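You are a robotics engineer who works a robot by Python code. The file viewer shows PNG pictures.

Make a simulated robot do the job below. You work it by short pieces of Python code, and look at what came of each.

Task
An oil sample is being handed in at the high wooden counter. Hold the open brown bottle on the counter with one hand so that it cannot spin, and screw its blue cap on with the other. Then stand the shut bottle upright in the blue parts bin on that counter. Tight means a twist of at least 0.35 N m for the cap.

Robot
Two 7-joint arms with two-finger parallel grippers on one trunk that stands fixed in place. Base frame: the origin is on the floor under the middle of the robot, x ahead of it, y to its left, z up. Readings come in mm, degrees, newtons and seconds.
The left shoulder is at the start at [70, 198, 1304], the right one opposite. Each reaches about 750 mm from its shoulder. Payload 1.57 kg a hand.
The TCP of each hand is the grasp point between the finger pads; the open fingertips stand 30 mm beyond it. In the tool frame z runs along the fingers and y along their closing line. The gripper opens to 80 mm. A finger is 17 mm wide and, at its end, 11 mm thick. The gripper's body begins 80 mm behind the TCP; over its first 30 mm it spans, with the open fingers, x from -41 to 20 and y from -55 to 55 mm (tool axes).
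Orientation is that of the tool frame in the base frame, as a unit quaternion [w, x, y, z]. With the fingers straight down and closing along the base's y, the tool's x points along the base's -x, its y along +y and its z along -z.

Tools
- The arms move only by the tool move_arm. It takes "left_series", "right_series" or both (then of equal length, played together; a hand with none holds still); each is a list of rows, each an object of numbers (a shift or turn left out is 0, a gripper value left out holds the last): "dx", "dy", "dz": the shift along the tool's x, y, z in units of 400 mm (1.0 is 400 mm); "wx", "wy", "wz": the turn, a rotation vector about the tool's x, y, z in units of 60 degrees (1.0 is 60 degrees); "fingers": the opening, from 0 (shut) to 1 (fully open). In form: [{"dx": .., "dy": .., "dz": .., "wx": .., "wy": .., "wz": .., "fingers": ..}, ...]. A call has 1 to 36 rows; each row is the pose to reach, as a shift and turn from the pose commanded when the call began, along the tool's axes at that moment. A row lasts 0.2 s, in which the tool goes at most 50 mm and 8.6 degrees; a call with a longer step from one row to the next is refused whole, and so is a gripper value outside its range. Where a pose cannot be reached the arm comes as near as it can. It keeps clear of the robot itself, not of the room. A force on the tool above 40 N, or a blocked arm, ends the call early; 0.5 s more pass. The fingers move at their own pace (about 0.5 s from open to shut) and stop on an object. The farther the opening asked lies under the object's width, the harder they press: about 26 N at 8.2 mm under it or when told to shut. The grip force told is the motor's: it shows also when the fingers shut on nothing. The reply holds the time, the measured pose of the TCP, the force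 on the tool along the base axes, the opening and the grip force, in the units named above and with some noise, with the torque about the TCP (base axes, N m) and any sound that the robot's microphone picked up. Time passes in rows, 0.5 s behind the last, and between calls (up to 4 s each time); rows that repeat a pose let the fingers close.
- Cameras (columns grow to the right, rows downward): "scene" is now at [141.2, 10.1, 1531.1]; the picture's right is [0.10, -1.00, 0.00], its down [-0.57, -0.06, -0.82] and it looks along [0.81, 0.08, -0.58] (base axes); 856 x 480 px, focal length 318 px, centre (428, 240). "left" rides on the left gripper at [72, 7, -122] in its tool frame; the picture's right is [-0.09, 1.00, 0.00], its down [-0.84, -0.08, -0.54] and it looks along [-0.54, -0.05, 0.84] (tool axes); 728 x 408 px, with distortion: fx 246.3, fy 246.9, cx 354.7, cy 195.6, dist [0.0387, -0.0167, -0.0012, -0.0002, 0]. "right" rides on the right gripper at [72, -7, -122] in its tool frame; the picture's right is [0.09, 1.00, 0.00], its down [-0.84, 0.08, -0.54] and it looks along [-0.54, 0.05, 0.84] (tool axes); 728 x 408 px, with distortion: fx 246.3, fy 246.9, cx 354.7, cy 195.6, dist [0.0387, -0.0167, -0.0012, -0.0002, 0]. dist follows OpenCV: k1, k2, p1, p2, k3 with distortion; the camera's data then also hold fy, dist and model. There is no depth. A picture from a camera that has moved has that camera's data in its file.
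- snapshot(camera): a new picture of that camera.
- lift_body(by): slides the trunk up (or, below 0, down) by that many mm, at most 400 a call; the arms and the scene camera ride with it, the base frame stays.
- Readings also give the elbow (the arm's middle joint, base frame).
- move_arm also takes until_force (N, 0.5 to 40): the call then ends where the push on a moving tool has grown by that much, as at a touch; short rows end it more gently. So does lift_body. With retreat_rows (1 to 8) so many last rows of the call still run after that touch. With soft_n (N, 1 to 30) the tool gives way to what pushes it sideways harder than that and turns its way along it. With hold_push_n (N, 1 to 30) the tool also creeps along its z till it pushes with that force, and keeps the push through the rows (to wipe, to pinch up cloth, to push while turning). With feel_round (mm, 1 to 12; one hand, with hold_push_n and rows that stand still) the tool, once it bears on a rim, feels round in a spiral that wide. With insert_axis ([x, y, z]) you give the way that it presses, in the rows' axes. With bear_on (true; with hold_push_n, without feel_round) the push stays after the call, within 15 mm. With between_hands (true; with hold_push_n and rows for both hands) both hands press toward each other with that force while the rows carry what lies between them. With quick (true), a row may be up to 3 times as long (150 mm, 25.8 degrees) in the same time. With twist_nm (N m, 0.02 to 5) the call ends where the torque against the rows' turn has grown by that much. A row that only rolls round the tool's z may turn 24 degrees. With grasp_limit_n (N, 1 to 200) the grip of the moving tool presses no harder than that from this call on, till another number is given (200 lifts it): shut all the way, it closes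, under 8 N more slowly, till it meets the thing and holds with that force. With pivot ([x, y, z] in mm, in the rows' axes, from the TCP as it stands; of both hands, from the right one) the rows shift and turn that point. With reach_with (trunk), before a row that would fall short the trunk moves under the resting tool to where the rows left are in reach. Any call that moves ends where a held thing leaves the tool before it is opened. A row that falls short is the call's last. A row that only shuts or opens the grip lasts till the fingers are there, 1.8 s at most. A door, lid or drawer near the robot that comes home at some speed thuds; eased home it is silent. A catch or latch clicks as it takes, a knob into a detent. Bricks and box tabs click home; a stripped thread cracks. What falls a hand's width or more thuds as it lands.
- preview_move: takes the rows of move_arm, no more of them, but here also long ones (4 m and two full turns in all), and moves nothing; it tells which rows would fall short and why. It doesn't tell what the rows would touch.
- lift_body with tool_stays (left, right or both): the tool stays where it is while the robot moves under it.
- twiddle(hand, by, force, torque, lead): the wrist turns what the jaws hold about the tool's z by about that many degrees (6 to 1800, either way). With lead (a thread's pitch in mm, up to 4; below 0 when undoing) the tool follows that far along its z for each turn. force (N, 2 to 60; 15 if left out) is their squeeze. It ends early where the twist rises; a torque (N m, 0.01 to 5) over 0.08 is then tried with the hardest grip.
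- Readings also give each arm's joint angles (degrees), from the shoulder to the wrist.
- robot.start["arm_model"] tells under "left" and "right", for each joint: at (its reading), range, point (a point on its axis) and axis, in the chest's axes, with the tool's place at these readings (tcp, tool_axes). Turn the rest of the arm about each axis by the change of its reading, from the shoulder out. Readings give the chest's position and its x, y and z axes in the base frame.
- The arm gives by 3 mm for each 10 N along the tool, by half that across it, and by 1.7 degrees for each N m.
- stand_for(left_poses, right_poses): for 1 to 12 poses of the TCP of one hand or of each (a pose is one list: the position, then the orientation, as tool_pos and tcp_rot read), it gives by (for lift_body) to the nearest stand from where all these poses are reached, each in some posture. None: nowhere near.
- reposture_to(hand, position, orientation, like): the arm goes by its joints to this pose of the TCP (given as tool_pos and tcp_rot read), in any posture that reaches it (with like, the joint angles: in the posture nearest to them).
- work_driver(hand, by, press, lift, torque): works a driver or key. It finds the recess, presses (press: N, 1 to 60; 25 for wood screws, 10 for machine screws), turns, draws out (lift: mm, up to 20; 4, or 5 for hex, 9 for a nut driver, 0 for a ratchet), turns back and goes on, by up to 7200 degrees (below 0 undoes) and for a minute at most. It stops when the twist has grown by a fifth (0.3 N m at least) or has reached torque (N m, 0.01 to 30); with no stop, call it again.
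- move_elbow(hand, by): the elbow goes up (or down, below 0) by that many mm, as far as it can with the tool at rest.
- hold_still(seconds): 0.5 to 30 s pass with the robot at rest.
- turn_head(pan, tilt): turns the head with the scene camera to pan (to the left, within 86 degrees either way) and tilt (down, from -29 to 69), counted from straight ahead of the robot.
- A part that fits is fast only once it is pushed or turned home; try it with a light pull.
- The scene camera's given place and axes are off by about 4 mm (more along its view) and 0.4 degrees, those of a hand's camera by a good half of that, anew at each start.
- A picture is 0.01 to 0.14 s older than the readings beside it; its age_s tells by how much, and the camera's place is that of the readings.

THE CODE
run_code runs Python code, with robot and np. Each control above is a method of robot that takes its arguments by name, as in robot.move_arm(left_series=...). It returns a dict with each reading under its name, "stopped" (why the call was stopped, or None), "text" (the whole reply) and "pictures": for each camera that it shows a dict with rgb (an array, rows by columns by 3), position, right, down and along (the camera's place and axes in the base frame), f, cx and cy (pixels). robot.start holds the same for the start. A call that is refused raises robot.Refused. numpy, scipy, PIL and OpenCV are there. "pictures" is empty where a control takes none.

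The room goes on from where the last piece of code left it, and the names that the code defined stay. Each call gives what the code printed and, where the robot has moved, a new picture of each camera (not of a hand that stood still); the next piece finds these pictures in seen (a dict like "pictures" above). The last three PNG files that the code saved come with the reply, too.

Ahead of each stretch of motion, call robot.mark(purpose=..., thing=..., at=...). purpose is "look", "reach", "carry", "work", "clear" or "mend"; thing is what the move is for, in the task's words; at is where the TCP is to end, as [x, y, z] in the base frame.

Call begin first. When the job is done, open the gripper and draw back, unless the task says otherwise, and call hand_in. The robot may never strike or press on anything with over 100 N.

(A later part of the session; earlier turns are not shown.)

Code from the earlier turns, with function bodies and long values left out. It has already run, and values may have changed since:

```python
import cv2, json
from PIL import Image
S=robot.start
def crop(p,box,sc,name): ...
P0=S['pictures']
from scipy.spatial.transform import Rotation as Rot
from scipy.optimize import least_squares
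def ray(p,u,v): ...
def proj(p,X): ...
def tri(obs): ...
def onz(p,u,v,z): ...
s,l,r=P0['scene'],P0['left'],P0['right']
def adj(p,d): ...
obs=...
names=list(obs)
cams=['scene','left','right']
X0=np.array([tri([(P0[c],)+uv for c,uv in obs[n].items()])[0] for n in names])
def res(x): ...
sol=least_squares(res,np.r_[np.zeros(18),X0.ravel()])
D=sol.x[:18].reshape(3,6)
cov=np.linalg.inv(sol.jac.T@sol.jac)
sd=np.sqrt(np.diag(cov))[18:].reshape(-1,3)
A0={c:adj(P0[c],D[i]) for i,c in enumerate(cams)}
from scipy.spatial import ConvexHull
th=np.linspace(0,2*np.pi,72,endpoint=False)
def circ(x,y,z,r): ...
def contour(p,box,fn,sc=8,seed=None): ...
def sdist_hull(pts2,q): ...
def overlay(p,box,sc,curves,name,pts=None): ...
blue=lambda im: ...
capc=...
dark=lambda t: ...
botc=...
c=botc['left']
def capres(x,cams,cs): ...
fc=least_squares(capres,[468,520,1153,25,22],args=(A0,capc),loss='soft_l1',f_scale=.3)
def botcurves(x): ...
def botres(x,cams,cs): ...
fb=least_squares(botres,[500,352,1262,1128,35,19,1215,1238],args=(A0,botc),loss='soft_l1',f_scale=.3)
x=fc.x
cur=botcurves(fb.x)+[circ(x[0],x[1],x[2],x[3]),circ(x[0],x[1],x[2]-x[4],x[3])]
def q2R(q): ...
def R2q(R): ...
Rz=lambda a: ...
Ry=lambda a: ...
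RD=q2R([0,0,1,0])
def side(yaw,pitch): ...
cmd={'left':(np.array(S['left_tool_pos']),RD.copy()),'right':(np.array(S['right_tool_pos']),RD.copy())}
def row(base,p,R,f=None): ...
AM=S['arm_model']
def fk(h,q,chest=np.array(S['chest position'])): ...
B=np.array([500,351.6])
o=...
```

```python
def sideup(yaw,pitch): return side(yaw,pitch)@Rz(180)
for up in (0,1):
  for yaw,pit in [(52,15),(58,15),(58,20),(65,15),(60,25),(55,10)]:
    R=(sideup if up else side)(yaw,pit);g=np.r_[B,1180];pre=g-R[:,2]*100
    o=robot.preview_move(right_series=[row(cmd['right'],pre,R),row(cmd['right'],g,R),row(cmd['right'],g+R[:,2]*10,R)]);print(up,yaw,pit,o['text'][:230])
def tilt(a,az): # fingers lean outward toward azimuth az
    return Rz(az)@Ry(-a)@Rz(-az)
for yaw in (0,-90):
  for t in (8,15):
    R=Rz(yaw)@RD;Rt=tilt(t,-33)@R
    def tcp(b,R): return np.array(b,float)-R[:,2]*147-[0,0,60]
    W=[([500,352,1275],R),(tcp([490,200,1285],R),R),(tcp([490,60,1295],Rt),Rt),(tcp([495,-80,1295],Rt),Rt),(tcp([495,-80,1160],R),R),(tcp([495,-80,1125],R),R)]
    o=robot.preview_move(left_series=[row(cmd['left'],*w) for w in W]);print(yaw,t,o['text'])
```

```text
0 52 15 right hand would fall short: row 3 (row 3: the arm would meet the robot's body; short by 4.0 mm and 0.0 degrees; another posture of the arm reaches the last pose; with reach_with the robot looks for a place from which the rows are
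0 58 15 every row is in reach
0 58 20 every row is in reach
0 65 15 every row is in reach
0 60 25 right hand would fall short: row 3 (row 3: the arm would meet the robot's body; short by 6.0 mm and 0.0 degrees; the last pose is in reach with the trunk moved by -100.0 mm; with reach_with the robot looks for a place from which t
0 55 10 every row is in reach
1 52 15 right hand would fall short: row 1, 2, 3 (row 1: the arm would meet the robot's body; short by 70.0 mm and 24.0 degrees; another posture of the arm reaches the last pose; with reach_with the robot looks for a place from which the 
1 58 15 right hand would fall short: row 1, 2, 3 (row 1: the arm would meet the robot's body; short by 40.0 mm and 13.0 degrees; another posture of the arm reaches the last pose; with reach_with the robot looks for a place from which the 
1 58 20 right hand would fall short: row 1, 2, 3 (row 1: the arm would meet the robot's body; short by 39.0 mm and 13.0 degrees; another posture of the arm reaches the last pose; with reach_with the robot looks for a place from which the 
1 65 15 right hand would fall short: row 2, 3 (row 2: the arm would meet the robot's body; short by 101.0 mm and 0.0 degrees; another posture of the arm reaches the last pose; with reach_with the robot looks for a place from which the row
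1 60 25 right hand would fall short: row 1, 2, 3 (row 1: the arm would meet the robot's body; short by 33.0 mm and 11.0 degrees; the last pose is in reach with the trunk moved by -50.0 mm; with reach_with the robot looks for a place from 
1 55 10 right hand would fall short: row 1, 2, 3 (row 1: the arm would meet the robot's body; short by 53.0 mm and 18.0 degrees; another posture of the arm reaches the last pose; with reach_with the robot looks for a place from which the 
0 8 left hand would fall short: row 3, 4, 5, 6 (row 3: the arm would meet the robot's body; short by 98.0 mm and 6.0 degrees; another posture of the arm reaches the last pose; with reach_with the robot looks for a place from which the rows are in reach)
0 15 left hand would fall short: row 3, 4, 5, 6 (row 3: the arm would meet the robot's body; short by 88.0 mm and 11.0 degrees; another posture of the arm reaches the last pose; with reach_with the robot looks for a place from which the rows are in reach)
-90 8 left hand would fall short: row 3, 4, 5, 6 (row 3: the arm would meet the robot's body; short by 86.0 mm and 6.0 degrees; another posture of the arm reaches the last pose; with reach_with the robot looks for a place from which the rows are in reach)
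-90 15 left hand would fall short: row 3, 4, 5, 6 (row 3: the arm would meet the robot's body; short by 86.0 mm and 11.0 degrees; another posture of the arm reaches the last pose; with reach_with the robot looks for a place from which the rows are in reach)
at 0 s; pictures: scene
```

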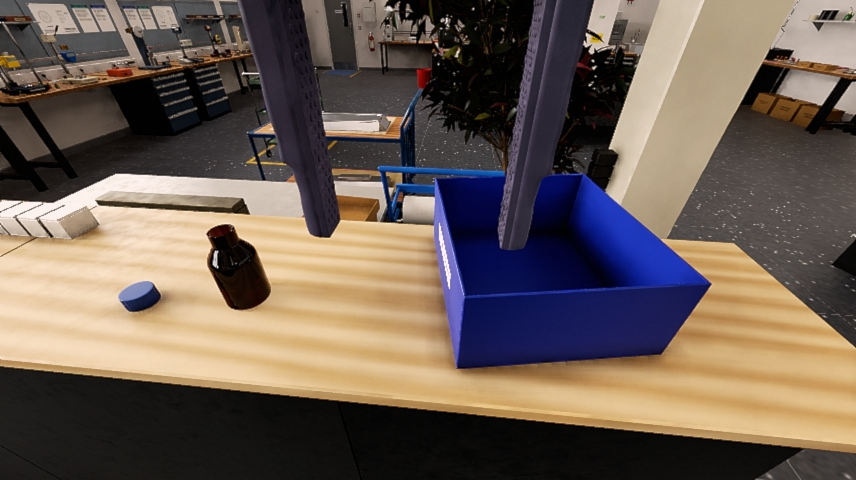

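```python
M=np.diag([1,-1,1.])
for yaw in (0,-90):
  for t in (8,15):
    R=Rz(yaw)@RD;Rt=tilt(t,-33)@R
    W=[([500,352,1275],R),(tcp([490,200,1285],R),R),(tcp([490,60,1295],Rt),Rt),(tcp([495,-80,1295],Rt),Rt),(tcp([495,-80,1160],R),R),(tcp([495,-80,1125],R),R)]
    o=robot.preview_move(right_series=[row(cmd['right'],M@np.array(w[0]),M@w[1]@M) for w in W]);print(yaw,t,o['text'])
def bez(P,t):
    P=[np.array(p,float) for p in P]
    while len(P)>1:P=[a*(1-t)+b*t for a,b in zip(P[:-1],P[1:])]
    return P[0]
def rpath(yaw,pit,roll,n=30,back=110,z=1180):
    R=side(yaw,pit);g=np.r_[B,z];pre=g-R[:,2]*back;p0=cmd['right'][0]
    W=[]
    for t in np.linspace(0,1,n+1)[1:]:
        Rk=side(yaw*t,90+(pit-90)*t)@Rz(roll*t)
        w=bez([p0+[0,0,210],[330,40,1500],pre-R[:,2]*210],t)
        W.append((w+Rk[:,2]*210,Rk))
    return W+[(g,W[-1][1]),(g+R[:,2]*10,W[-1][1])]
for yaw,pit in [(58,15),(58,10),(62,12)]:
  for roll in (-180,180):
    W=rpath(yaw,pit,roll)
    o=robot.preview_move(right_series=[row(cmd['right'],*w) for w in W]);print(yaw,pit,roll,o['text'][:300])
```

```text
0 8 every row is in reach
0 15 every row is in reach
-90 8 every row is in reach
-90 15 every row is in reach
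58 15 -180 right hand would fall short: row 23 (row 23: the arm would meet the robot's body; short by 9.0 mm and 252.0 degrees; another posture of the arm reaches the last pose; with reach_with the robot looks for a place from which the rows are in reach)
58 15 180 right hand would fall short: row 18, 19, 20, 21, 22, 23, 24, 25, 26, 27, 28, 29, 30, 31, 32 (row 18: the arm would meet the robot's body; short by 5.0 mm and 2.0 degrees; another posture of the arm reaches the last pose; with reach_with the robot looks for a place from which the rows are in reach)
58 10 -180 right hand would fall short: row 23 (row 23: the arm would meet the robot's body; short by 9.0 mm and 254.0 degrees; another posture of the arm reaches the last pose; with reach_with the robot looks for a place from which the rows are in reach)
58 10 180 right hand would fall short: row 18, 19, 20, 21, 22, 23, 24, 25, 26, 27, 28, 29, 30, 31, 32 (row 18: the arm would meet the robot's body; short by 14.0 mm and 6.0 degrees; another posture of the arm reaches the last pose; with reach_with the robot looks for a place from which the rows are in reach)
62 12 -180 right hand would fall short: row 23 (row 23: the arm would meet the robot's body; short by 9.0 mm and 249.0 degrees; another posture of the arm reaches the last pose; with reach_with the robot looks for a place from which the rows are in reach)
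62 12 180 right hand would fall short: row 18, 19, 20, 21, 22, 23, 24, 25, 26, 27, 28, 29, 30, 31, 32 (row 18: the arm would meet the robot's body; short by 5.0 mm and 2.0 degrees; another posture of the arm reaches the last pose; with reach_with the robot looks for a place from which the rows are in reach)
at 0 s; pictures: scene
```

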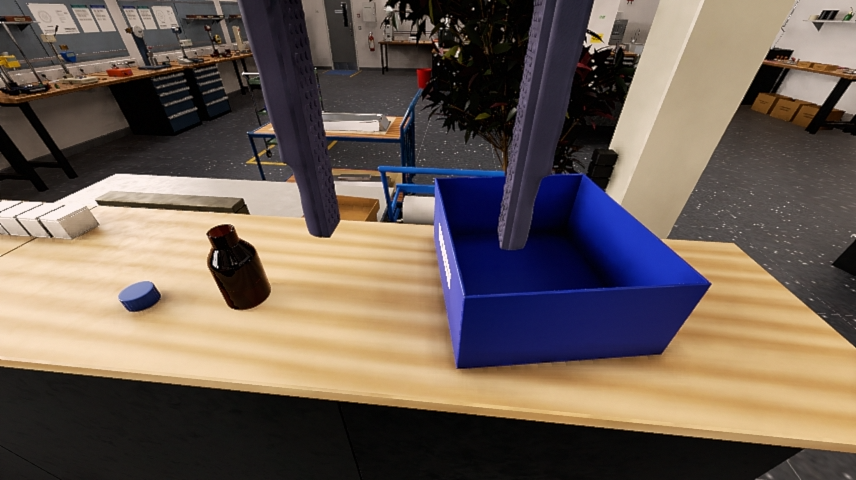

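```python
def rows(h,W,f=None):
    base=cmd[h];out=[];prev=np.zeros(3)
    for i,w in enumerate(W):
        o=row(base,w[0],w[1],(f[i] if isinstance(f,(list,np.ndarray)) else f))
        v=np.array([o['wx'],o['wy'],o['wz']]);n=np.linalg.norm(v)
        u=v/n if n>1e-6 else (prev/np.linalg.norm(prev) if np.linalg.norm(prev)>1e-6 else v)
        v=min([v+k*6*u for k in(-2,-1,0,1,2)],key=lambda c:np.linalg.norm(c-prev));prev=v
        o['wx'],o['wy'],o['wz']=map(float,v);out.append(o)
    return out
def steps(h,W):
    a=[cmd[h]]+list(W)
    return max(np.linalg.norm(np.array(x[0])-y[0]) for x,y in zip(a,a[1:])).round(1),max(np.degrees(Rot.from_matrix(x[1].T@y[1]).magnitude()) for x,y in zip(a,a[1:])).round(1)
def ik(h,q,p,R):
    q=np.array(q,float);rg=np.array(AM[h]['range']);q=np.clip(q,rg[:,0]+.01,rg[:,1]-.01)
    def f(x):
        pp,RR,_=fk(h,x);return np.r_[pp-p,np.degrees(Rot.from_matrix(R.T@RR).as_rotvec())*3,(x-q)*.05]
    o=least_squares(f,q,bounds=(rg[:,0],rg[:,1]));return o.x
W=rpath(58,14,-180,n=32,back=90)
print(steps('right',W[:-2]),robot.preview_move(right_series=rows('right',W))['text'])
q=AM['right']['at']
for i,w in enumerate(W):
    q=ik('right',q,*w)
    if i%3==0: print(i,w[0].round(),q.round(),fk('right',q)[2][3].round(),'cam',(w[0]+w[1]@[72,-7,-122]).round())
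base=[([470,522,1215],RD),([470,522,1162],RD),([480,470,1280],RD),([500,352,1320],RD),([500,352,1280],RD)]
for sg in (1,-1):
    W=base+[([500,352,1280],Rz(sg*a)@RD) for a in range(10,311,10)]
    print(sg,robot.preview_move(left_series=rows('left',W))['text'])
q=AM['left']['at']
for w in base:
    q=ik('left',q,*w);print(q.round(),fk('left',q)[2][3].round())
```

```text
(np.float64(16.5), np.float64(7.8)) every row is in reach
0 [ 283.   28. 1454.] [ 152.   11.  -83.   79.  149. -112.   77.] [ 184. -218. 1528.] cam [ 207.   12. 1573.]
3 [ 319.   36. 1423.] [ 146.   13.  -82.   88.  137. -105.   56.] [ 205. -229. 1514.] cam [ 241.   -9. 1532.]
6 [ 353.   48. 1394.] [140.  15. -82.  96. 126. -98.  36.] [ 226. -237. 1499.] cam [ 282.  -20. 1496.]
9 [ 384.   67. 1366.] [135.  16. -83. 103. 114. -90.  17.] [ 243. -240. 1482.] cam [ 327.  -19. 1464.]
12 [ 410.   89. 1340.] [130.  16. -86. 108. 102. -81.  -1.] [ 258. -241. 1467.] cam [ 370.   -6. 1438.]
15 [ 432.  116. 1316.] [126.  16. -91. 111.  90. -72. -18.] [ 270. -239. 1452.] cam [ 406.   19. 1417.]
18 [ 448.  145. 1293.] [123.  14. -97. 113.  77. -62. -32.] [ 281. -233. 1438.] cam [ 431.   52. 1399.]
21 [ 459.  176. 1272.] [ 120.   12. -104.  113.   61.  -51.  -43.] [ 290. -224. 1424.] cam [ 442.   89. 1382.]
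24 [ 464.  207. 1250.] [ 116.    9. -110.  110.   42.  -43.  -51.] [ 300. -211. 1406.] cam [ 440.  126. 1364.]
27 [ 463.  239. 1230.] [ 109.    5. -114.  103.   21.  -36.  -56.] [ 311. -196. 1377.] cam [ 426.  160. 1342.]
30 [ 457.  268. 1209.] [ 100.    2. -116.   94.   -2.  -31.  -61.] [ 319. -181. 1338.] cam [ 403.  188. 1313.]
33 [ 505.  360. 1178.] [  82.  -22. -112.   47.  -14.  -12.  -66.] [ 289.  -80. 1265.] cam [ 446.  278. 1277.]
1 left hand would fall short: row 12, 13, 14, 15, 16, 17, 18, 19, 20, 21, 22, 23, 24, 25, 26, 27, 28, 29, 30 (row 12: joint 6, 7 at its end (1 is at the shoulder); short by 4.0 mm and 13.0 degrees; another posture of the arm reaches the last pose; with reach_with the robot looks for a place from which the rows are in reach)
-1 every row is in reach
[123.  20. 113.  50.  45.  87. 118.] [ 266.  307. 1419.]
[120.  19. 117.  57.  46.  79. 116.] [ 275.  302. 1407.]
[129.  12. 112.  51.  43.  94. 123.] [ 262.  274. 1449.]
[135.  -7. 115.  62.  43.  97. 132.] [ 257.  194. 1474.]
[134. -10. 118.  71.  44.  90. 129.] [ 260.  180. 1469.]
at 0 s; pictures: scene
```

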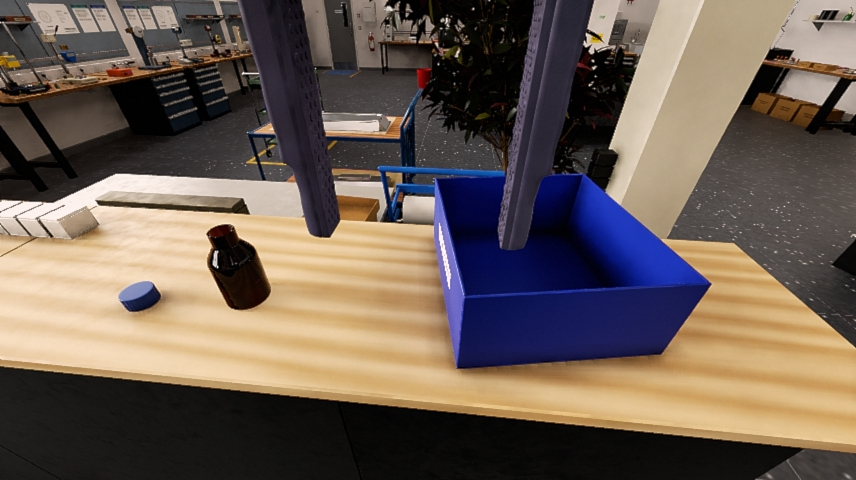

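```python
def ease(n,a=0.25):
    t=(np.arange(n)+.5)/n;v=np.minimum(1,np.minimum(t,1-t)/a);return np.cumsum(v)/v.sum()
def show(o):
    print(o['text'])
log=[]
def go(L=None,R=None,fl=None,fr=None,check=True,**kw):
    a={}
    if L is not None:a['left_series']=rows('left',L,fl)
    if R is not None:a['right_series']=rows('right',R,fr)
    if check:
        t=robot.preview_move(**a)['text']
        if 'every row is in reach' not in t: raise RuntimeError(t)
    o=robot.move_arm(**a,**kw);log.append(o)
    for h,W in(('left',L),('right',R)):
        if W is not None:
            cmd[h]=(np.array(W[-1][0],float),W[-1][1]) if not o['stopped'] else (np.array(o[h+'_tool_pos']),q2R(o[h+'_tcp_rot']))
    show(o);return o
PIT=13;GZ=1180
Rpre=side(50,PIT);pre=np.r_[B,GZ]-Rpre[:,2]*92;p0=cmd['right'][0]
WR=[]
for t in ease(33,0.1):
    Rk=side(50*t,90+(PIT-90)*t)@Rz(-180*t)
    w=bez([p0+[0,0,210],[305,60,1490],pre-Rpre[:,2]*210],t);WR.append((w+Rk[:,2]*210,Rk))
RL=Rz(25)@RD
WL=[(bez([cmd['left'][0],[455,514,1330],[470,521,1215]],t),Rz(25*t)@RD) for t in ease(33,0.25)]
Rg=sideup(56,PIT)
print(steps('right',WR),steps('left',WL))
t=robot.preview_move(right_series=rows('right',WR+[(np.r_[B,GZ]+Rg[:,2]*5,Rg)]))['text'];print(t)
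if 'every row' in t:
    robot.mark(purpose='reach',thing='open brown bottle (right hand) and its blue cap (left hand)',at=[float(B[0]),float(B[1]),GZ])
    o=go(WL,WR,1.0,1.0)
```

```text
(np.float64(16.9), np.float64(8.2)) (np.float64(15.0), np.float64(1.0))
every row is in reach
time_s: 7.9
left_tool_pos: [468.1, 518.2, 1215.9]
left_tcp_rot: [0.0, -0.216, 0.976, -0.002]
left_force: [0.7, 0.5, -0.7]
left_torque: [0.02, -0.01, -0.01]
left_width: 80.1
left_finger_force: 0.0
left_joint angles: [121.8, 15.4, 107.6, 55.5, 50.6, 87.9, 139.7]
left_elbow: [275.3, 287.0, 1421.8]
right_tool_pos: [440.3, 283.0, 1203.6]
right_tcp_rot: [-0.265, 0.709, 0.33, 0.564]
right_force: [1.1, -0.4, -0.1]
right_torque: [0.0, 0.01, 0.0]
right_width: 80.0
right_finger_force: 0.0
right_joint angles: [111.2, -8.3, -125.1, 96.1, -2.4, -43.6, -47.5]
right_elbow: [303.4, -140.1, 1379.3]
left joints allow a turn about the tool's z of: [330.0, -30.0]
right joints allow a turn about the tool's z of: [190.0, -40.0]
trunk travel left (down, up): [-877.0, 63.0]
chest position: [3.8, 2.4, 1304.0]
chest axes: [[1.0, 0.0, -0.0027], [0.0, 1.0, -0.0014], [0.0027, 0.0014, 1.0]]
head pan, tilt: [5.5, 35.0]
at 8 s; pictures: scene, right, left
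```

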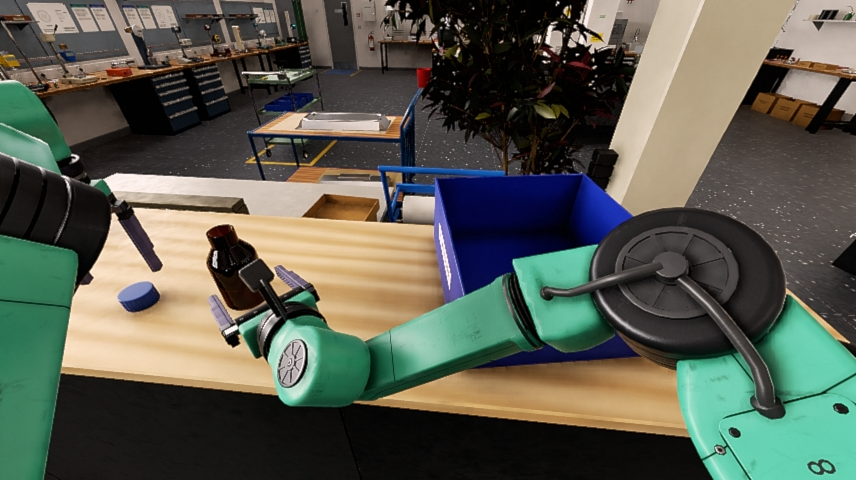

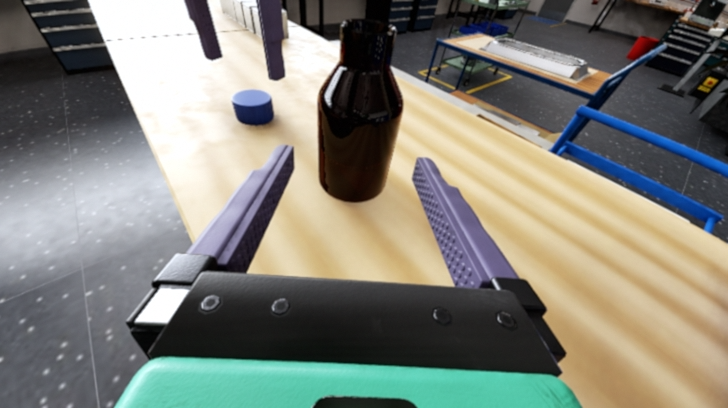

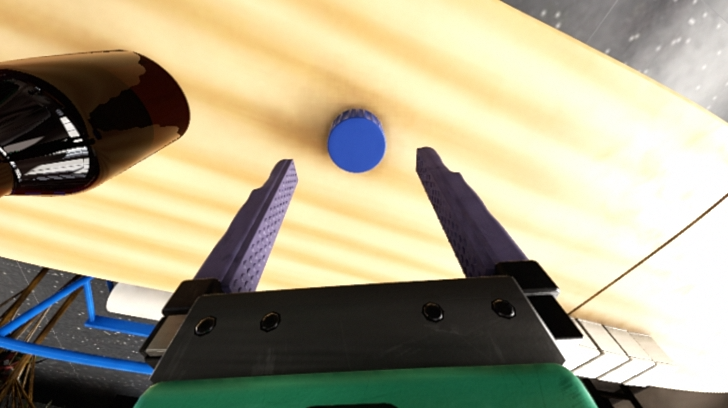

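```python
P1=dict(seen);o1=o
print(cmd)
for k,v in P1.items(): print(k,v['position'],v['along'])
crop(P1['left'],(260,90,470,210),6,'a.png');crop(P1['right'],(220,10,450,215),5,'b.png');crop(P1['left'],(0,30,220,210),5,'c.png')
```

```text
{'left': (array([ 470.,  521., 1215.]), array([[-0.90630779, -0.42261826,  0.        ],
       [-0.42261826,  0.90630779,  0.        ],
       [ 0.        ,  0.        , -1.        ]])), 'right': (array([ 442.37920355,  282.93020882, 1200.695497  ]), array([[ 1.44595751e-01,  7.66044443e-01,  6.26313005e-01],
       [ 1.72322505e-01, -6.42787610e-01,  7.46410774e-01],
       [ 9.74370065e-01, -1.19325918e-16, -2.24951054e-01]]))}
scene [ 142.8   10.7 1531. ] [ 0.8137  0.0775 -0.5762]
right [ 367.8  207.8 1302.5] [ 0.4855  0.5029 -0.7151]
left [ 398.   494.  1337.8] [ 0.5134  0.1811 -0.8388]
at 8 s; pictures: a.png, b.png, c.png
```

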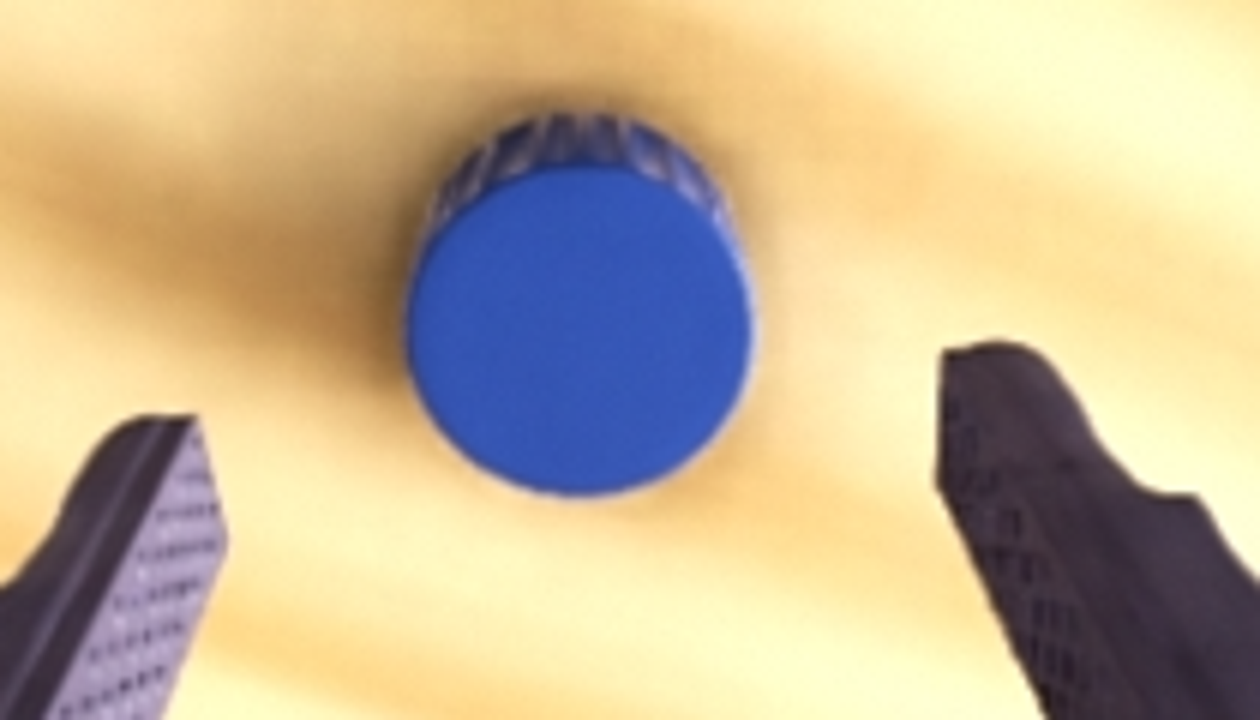

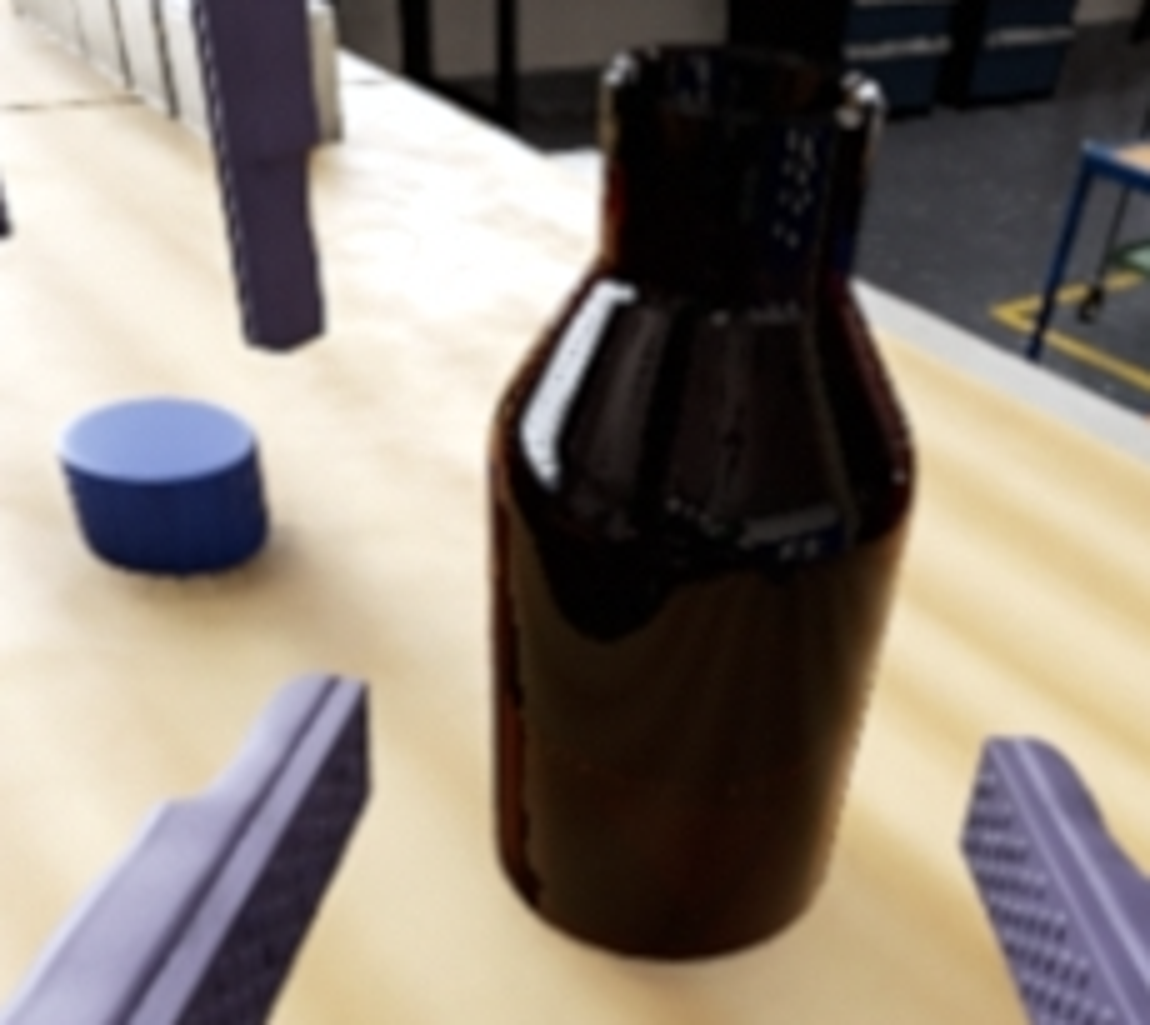

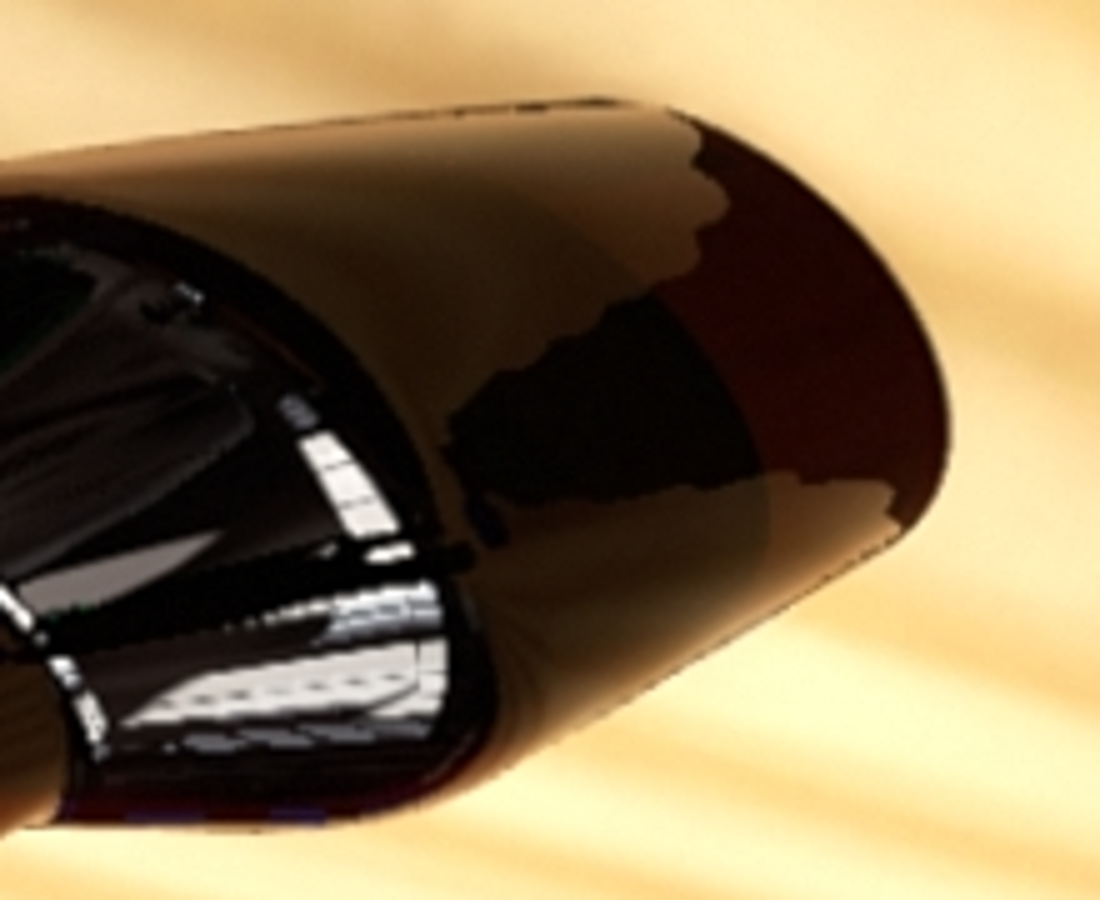

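```python
for h in('left','right'):
    for i in range(3):
        o=robot.snapshot(camera=h);p=o['pictures'][h]
        print(h,p['position'],p['along'],o.get(h+'_tool_pos'))
print(o['text'])
def intool(p,o,h):
    R=q2R(o[h+'_tcp_rot']);return R.T@(p['position']-np.array(o[h+'_tool_pos'])),R.T@np.c_[p['right'],p['down'],p['along']]
for h in('left','right'):
    for P,o in((P0,S),(P1,o1),(o1['pictures'],o1)):
        if h in P: a,b=intool(P[h],o,h);print(h,a.round(2),b.T.round(4).tolist())
```

```text
left [ 398.   494.  1337.8] [ 0.5134  0.1811 -0.8388] None
left [ 398.   494.  1337.8] [ 0.5134  0.1811 -0.8388] None
left [ 398.   494.  1337.8] [ 0.5134  0.1811 -0.8388] None
right [ 367.8  207.8 1302.5] [ 0.4855  0.5029 -0.7151] None
right [ 367.8  207.8 1302.5] [ 0.4855  0.5029 -0.7151] None
right [ 367.8  207.8 1302.5] [ 0.4855  0.5029 -0.7151] None
taken
left [  72.3    7.4 -120.7] [[-0.0908, 0.9959, -0.0008], [-0.8374, -0.0768, -0.5412], [-0.539, -0.0484, 0.8409]]
left [  73.87    7.16 -121.87] [[-0.0902, 0.996, -0.0001], [-0.8351, -0.0757, -0.5448], [-0.5426, -0.0492, 0.8385]]
right [  73.6   -6.3 -123.2] [[0.091, 0.9959, -0.001], [-0.8371, 0.0759, -0.5417], [-0.5394, 0.0502, 0.8406]]
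right [  73.11   -7.69 -123.64] [[0.092, 0.9958, -0.0026], [-0.8359, 0.0758, -0.5436], [-0.5412, 0.0522, 0.8393]]
at 8 s; pictures: none, as the robot has not moved
```

```python
def adjc(p,d):
    q=dict(p);C=np.c_[p['right'],p['down'],p['along']]
    q['position']=np.array(p['position'])+C@d[:3];C=C@Rot.from_rotvec(np.radians(d[3:6])).as_matrix()
    q['right'],q['down'],q['along']=C.T;return q
TC={}
for h,sg in(('left',1),('right',-1)):
    TC[h]=dict(P0[h],position=np.array([72.4,7*sg,-122.3]),right=np.array([-.091*sg,.9959,0]),down=np.array([-.8366,-.0764*sg,-.5424]),along=np.array([-.5402,-.0494*sg,.8401]))
tips={'left':np.array([(260+196/6,90+414/6),(260+228/6,90+545/6),(260+941/6,90+350/6),(260+937/6,90+484/6)]),
      'right':np.array([(220+367/5,10+682/5),(220+371/5,10+793/5),(220+986/5,10+740/5),(220+961/5,10+848/5)])}
capv=[(P0,c,capc[c][::10]) for c in capc];botv=[(P0,c,botc[c][::14]) for c in botc]
c=contour(P1['left'],(315,100,395,180),lambda im:(im[...,2]-im[...,0])>-15);capv.append((P1,'left',c[::14]))
c=contour(P1['right'],(225,84,282,132),lambda im:(im[...,2]-im[...,0])>2);capv.append((P1,'right',c[::14]))
c=contour(P1['right'],(305,42,415,210),dark(125));c=c[(c[:,1]>85)|((c[:,0]<350)&(c[:,1]>44))];botv.append((P1,'right',np.r_[c[::25],[(220+884/5,10+105/5),(220+870/5,10+185/5),(220+856/5,10+255/5),(220+601/5,10+90/5),(220+700/5,10+45/5)]]))
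botv.append((P1,'left',np.array([(200,136),(400,113),(590,96),(700,117),(800,184),(900,292),(950,420),(935,497),(800,595),(650,688),(450,799),(300,829),(100,826)]*3)/5+[0,30]))
def botd(x,p,q):
    pp=[proj(p,k) for k in botcurves(x)]
    return np.min([sdist_hull(np.r_[pp[i],pp[i+1]],q) for i in range(3)],0)
def undist(p,q):
    if 'dist' not in p:return p,q
    K=np.array([[p['f'],0,p['cx']],[0,p['fy'],p['cy']],[0,0,1]])
    n=cv2.undistortPointsIter(np.array(q,float)[:,None],K,np.array(p['dist']),None,None,(3,50,1e-9))[:,0]
    return {k:v for k,v in p.items() if k!='dist'},n*p['f']+[p['cx'],p['cy']]
capu=[(c,)+undist(P[c],q) for P,c,q in capv];botu=[(c,)+undist(P[c],q) for P,c,q in botv]
def res2(x):
    D=dict(zip(cams,x[:18].reshape(3,6)));cp=x[18:22];bt=x[22:30];w=x[30];out=[]
    for c in cams:
        sp,sa=(4,.4) if c=='scene' else (2.4,.25);out+=list(D[c][:3]/sp)+list(D[c][3:]/sa)
    for c,p,q in capu:
        out+=list(sdist_hull(proj(adjc(p,D[c]),np.r_[circ(*cp),circ(cp[0],cp[1],bt[3],cp[3])]),q)/1.2)
    for c,p,q in botu: out+=list(botd(bt,adjc(p,D[c]),q)/1.2)
    for h in tips: out+=list((proj(adjc(TC[h],D[h]),np.array([[w,-40,30],[-w,-40,30],[w,40,30],[-w,40,30]]))-tips[h]).ravel()/.6)
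    return np.array(out)
s2=least_squares(res2,np.r_[np.zeros(18),fc.x[:4],fb.x,7],loss='soft_l1')
DC=dict(zip(cams,s2.x[:18].reshape(3,6)));print(s2.x[:18].reshape(3,6).round(2),s2.x[18:].round(1),np.abs(s2.fun).mean(),s2.fun[-16:].round(1))
print(np.sqrt(np.diag(np.linalg.inv(s2.jac.T@s2.jac)))[18:].round(1))
cp=s2.x[18:22];bt=s2.x[22:30];cur=botcurves(bt)+[circ(*cp),circ(cp[0],cp[1],bt[3],cp[3])]
overlay(adjc(P1['left'],DC['left']),(0,30,470,210),3,cur[:2]+cur[4:],'a.png');overlay(adjc(P1['right'],DC['right']),(220,10,450,215),5,cur,'b.png')
def tcpcam(p,h):
    C=np.c_[p['right'],p['down'],p['along']];T=np.c_[TC[h]['right'],TC[h]['down'],TC[h]['along']];R=C@T.T
    return p['position']-R@TC[h]['position'],R
for h in tips: print(h,tcpcam(P0[h],h)[0].round(1),tcpcam(P1[h],h)[0].round(1),cmd[h][0].round(1))
```

```text
[[-0.71  8.03  4.34 -0.19  0.22 -0.33]
 [-0.27 -1.15  4.53  0.03 -0.19 -0.18]
 [ 0.17 -0.72  2.75 -0.25  0.06 -0.41]] [ 468.9  519.3 1149.8   23.   499.5  350.7 1259.4 1126.8   34.1   17.8
 1212.3 1238.6    7.9] 0.31922623909734776 [ 0.7 -0.7  0.6 -1.4  0.8 -0.1 -0.1  0.2  0.9 -0.2  1.1 -0.  -0.7 -0.4
 -1.4 -1.2]
[0.4 0.3 0.7 0.1 0.5 0.4 0.8 0.6 0.1 0.2 0.8 1.  0.2]
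left [ 319.5  438.6 1463.3] [ 467.   517.9 1215.7] [ 470.  521. 1215.]
right [ 269.1   28.  1465.4] [ 439.2  282.2 1204.5] [ 442.4  282.9 1200.7]
at 8 s; pictures: a.png, b.png
```

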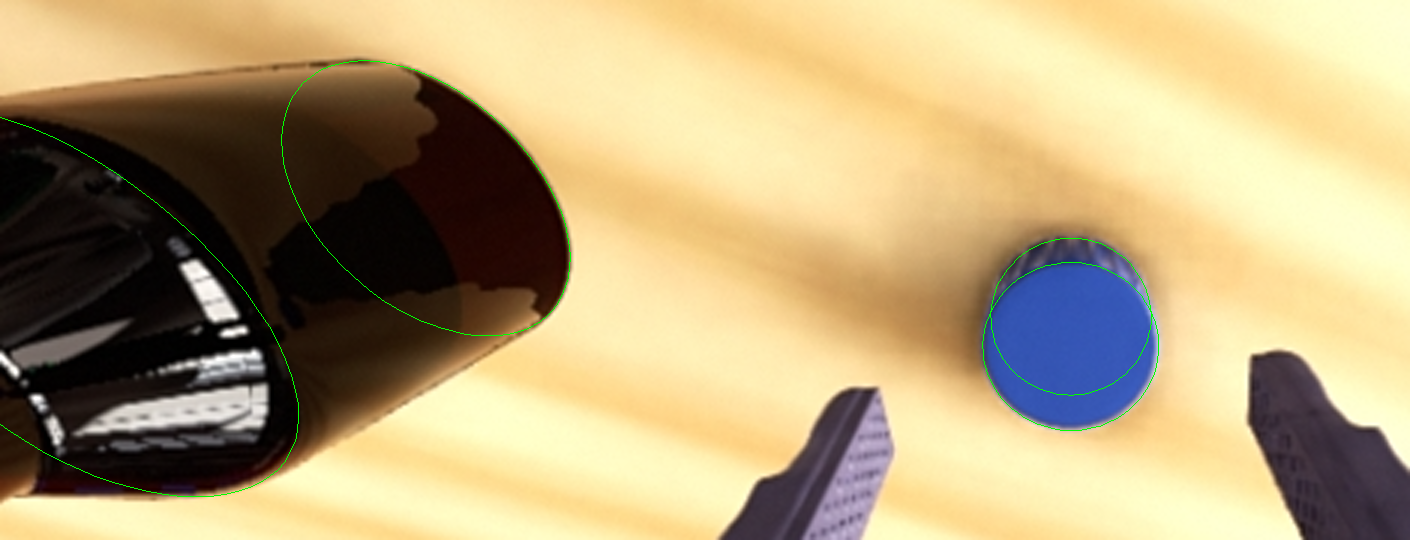

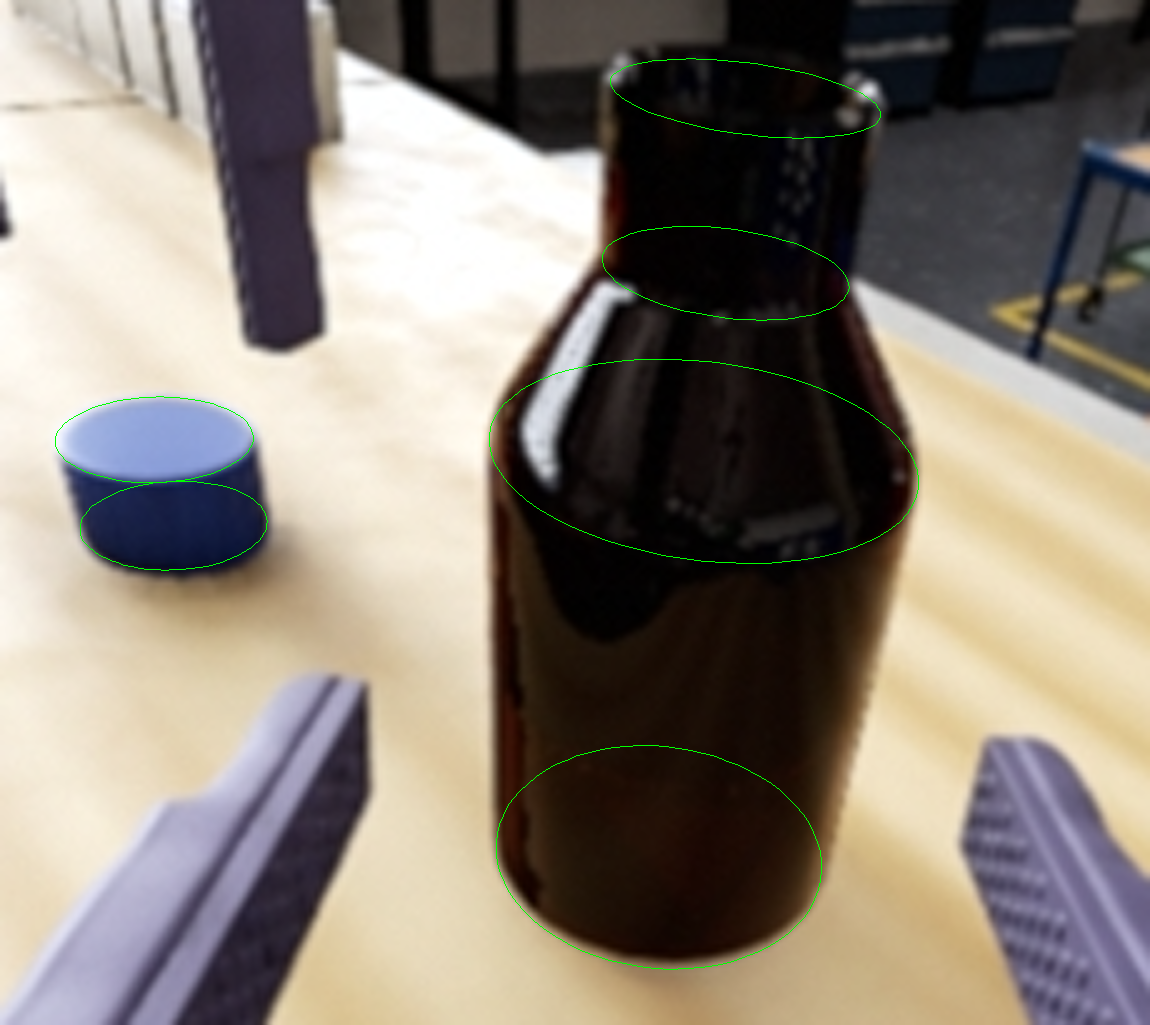

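```python
def meas(o,h):
    p=np.array(o[h+'_tool_pos']);R=q2R(o[h+'_tcp_rot'])
    return p,R
for h in cmd:
    p,R=meas(o1,h);print(h,np.degrees(Rot.from_matrix(R@cmd[h][1].T).as_rotvec()).round(2))
    cmd[h]=((p+tcpcam(P1[h],h)[0])/2,cmd[h][1])
B=np.array([499.5,350.7]);ZC=1127.0;CAP=np.array([469.0,519.4])
g=np.r_[B,GZ];off=cmd['right'][0]-(g-Rpre[:,2]*92)
WR=[];WL=[];fl=[];fr=[]
for t in ease(10,.3):
    Rk=sideup(50+6*t,PIT);WR.append((g-Rk[:,2]*92*(1-t)+off*(1-t)**2,Rk));fr.append(1.0)
    WL.append((bez([cmd['left'][0],np.r_[CAP,1185],np.r_[CAP,ZC+34.5]],t),RL));fl.append(1-0.25*t)
for a,b in((.6,.88),(0,0),(0,0)):
    WR.append(WR[-1]);WL.append(WL[-1]);fl.append(a);fr.append(b)
robot.mark(purpose='reach',thing='open brown bottle (right hand) and its blue cap (left hand)',at=[float(v) for v in g])
o2=go(WL,WR,fl,fr)
```

```text
left [-0.22 -0.05 -0.04]
right [0.21 0.09 0.08]
time_s: 11.9
left_tool_pos: [471.3, 520.5, 1162.1]
left_tcp_rot: [0.0, -0.217, 0.976, 0.001]
left_force: [-0.2, 0.0, 1.1]
left_mean force: [0.03, -0.14, 0.79]
left_torque: [0.01, 0.01, 0.03]
left_width: 46.0
left_finger_force: 25.9
left_joint angles: [118.6, 15.3, 113.0, 60.4, 50.5, 80.0, 138.7]
left_elbow: [281.4, 289.1, 1406.6]
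right_tool_pos: [501.2, 349.6, 1180.4]
right_tcp_rot: [-0.291, 0.692, 0.366, 0.549]
right_force: [-0.6, -0.2, 0.4]
right_mean force: [0.09, 0.24, -0.08]
right_torque: [0.01, 0.01, 0.02]
right_width: 69.3
right_finger_force: 26.1
right_joint angles: [91.2, -19.9, -120.1, 55.9, -15.1, -18.5, -50.6]
right_elbow: [299.2, -90.9, 1296.8]
left joints allow a turn about the tool's z of: [330.0, -40.0]
right joints allow a turn about the tool's z of: [100.0, -30.0]
trunk travel left (down, up): [-877.0, 63.0]
chest position: [3.9, 2.9, 1302.9]
chest axes: [[1.0, 0.0, -0.0034], [0.0, 1.0, -0.0021], [0.0034, 0.0021, 1.0]]
head pan, tilt: [5.5, 35.0]
at 12 s; pictures: scene, right, left
```

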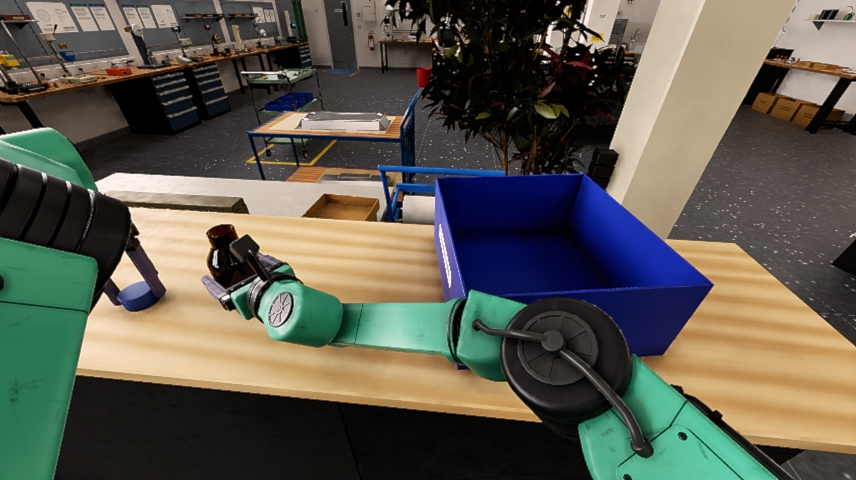

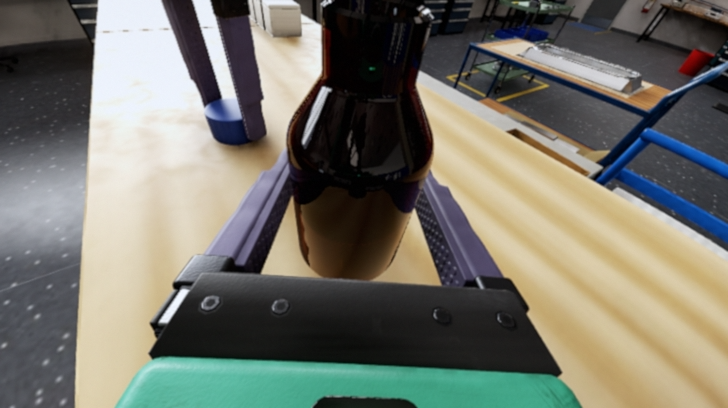

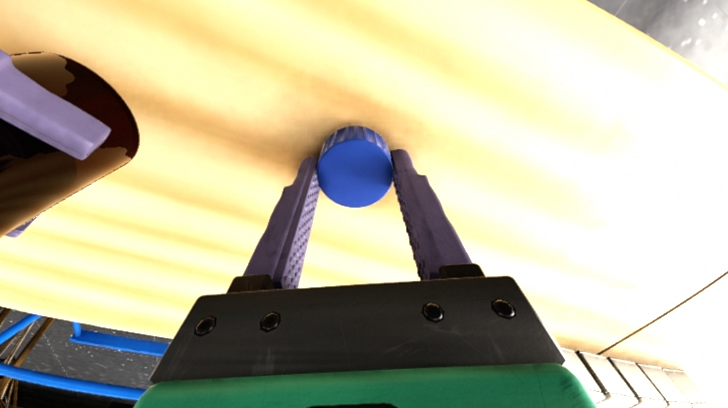

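```python
P2=dict(seen)
for h in cmd: print(h,tcpcam(P2[h],h)[0].round(1),cmd[h][0])
TL=adjc(dict(TC['left'],rgb=P2['left']['rgb']),DC['left'])
c=contour(TL,(305,115,405,215),lambda im:((im[...,2]-im[...,0])>70))
def ringres(x,p,q,r): 
    p,q=undist(p,q);return sdist_hull(proj(p,circ(x[0],x[1],x[2],r)),q)
for r_ in(22.5,23):
    f=least_squares(ringres,[0,0,12],args=(TL,c[::8],r_),loss='soft_l1',f_scale=.4);print(r_,f.x.round(1),np.abs(f.fun).mean())
overlay(TL,(290,110,430,220),8,[circ(*f.x,23),circ(f.x[0],f.x[1],f.x[2]+23,23)],'a.png')
overlay(adjc(P2['scene'],DC['scene']),(190,215,270,290),12,botcurves(bt),'b.png')
overlay(adjc(P2['right'],DC['right']),(190,0,470,290),4,botcurves(bt),'c.png')
```

```text
left [ 468.9  520.3 1160.2] [ 469.   519.4 1161.5]
right [ 500.5  352.4 1179.2] [ 499.5  350.7 1180. ]
22.5 [ 1.9  0.5 11.7] 1.36675462029991
23 [ 0.4  0.3 14.5] 1.3667546447594943
at 12 s; pictures: a.png, b.png, c.png
```

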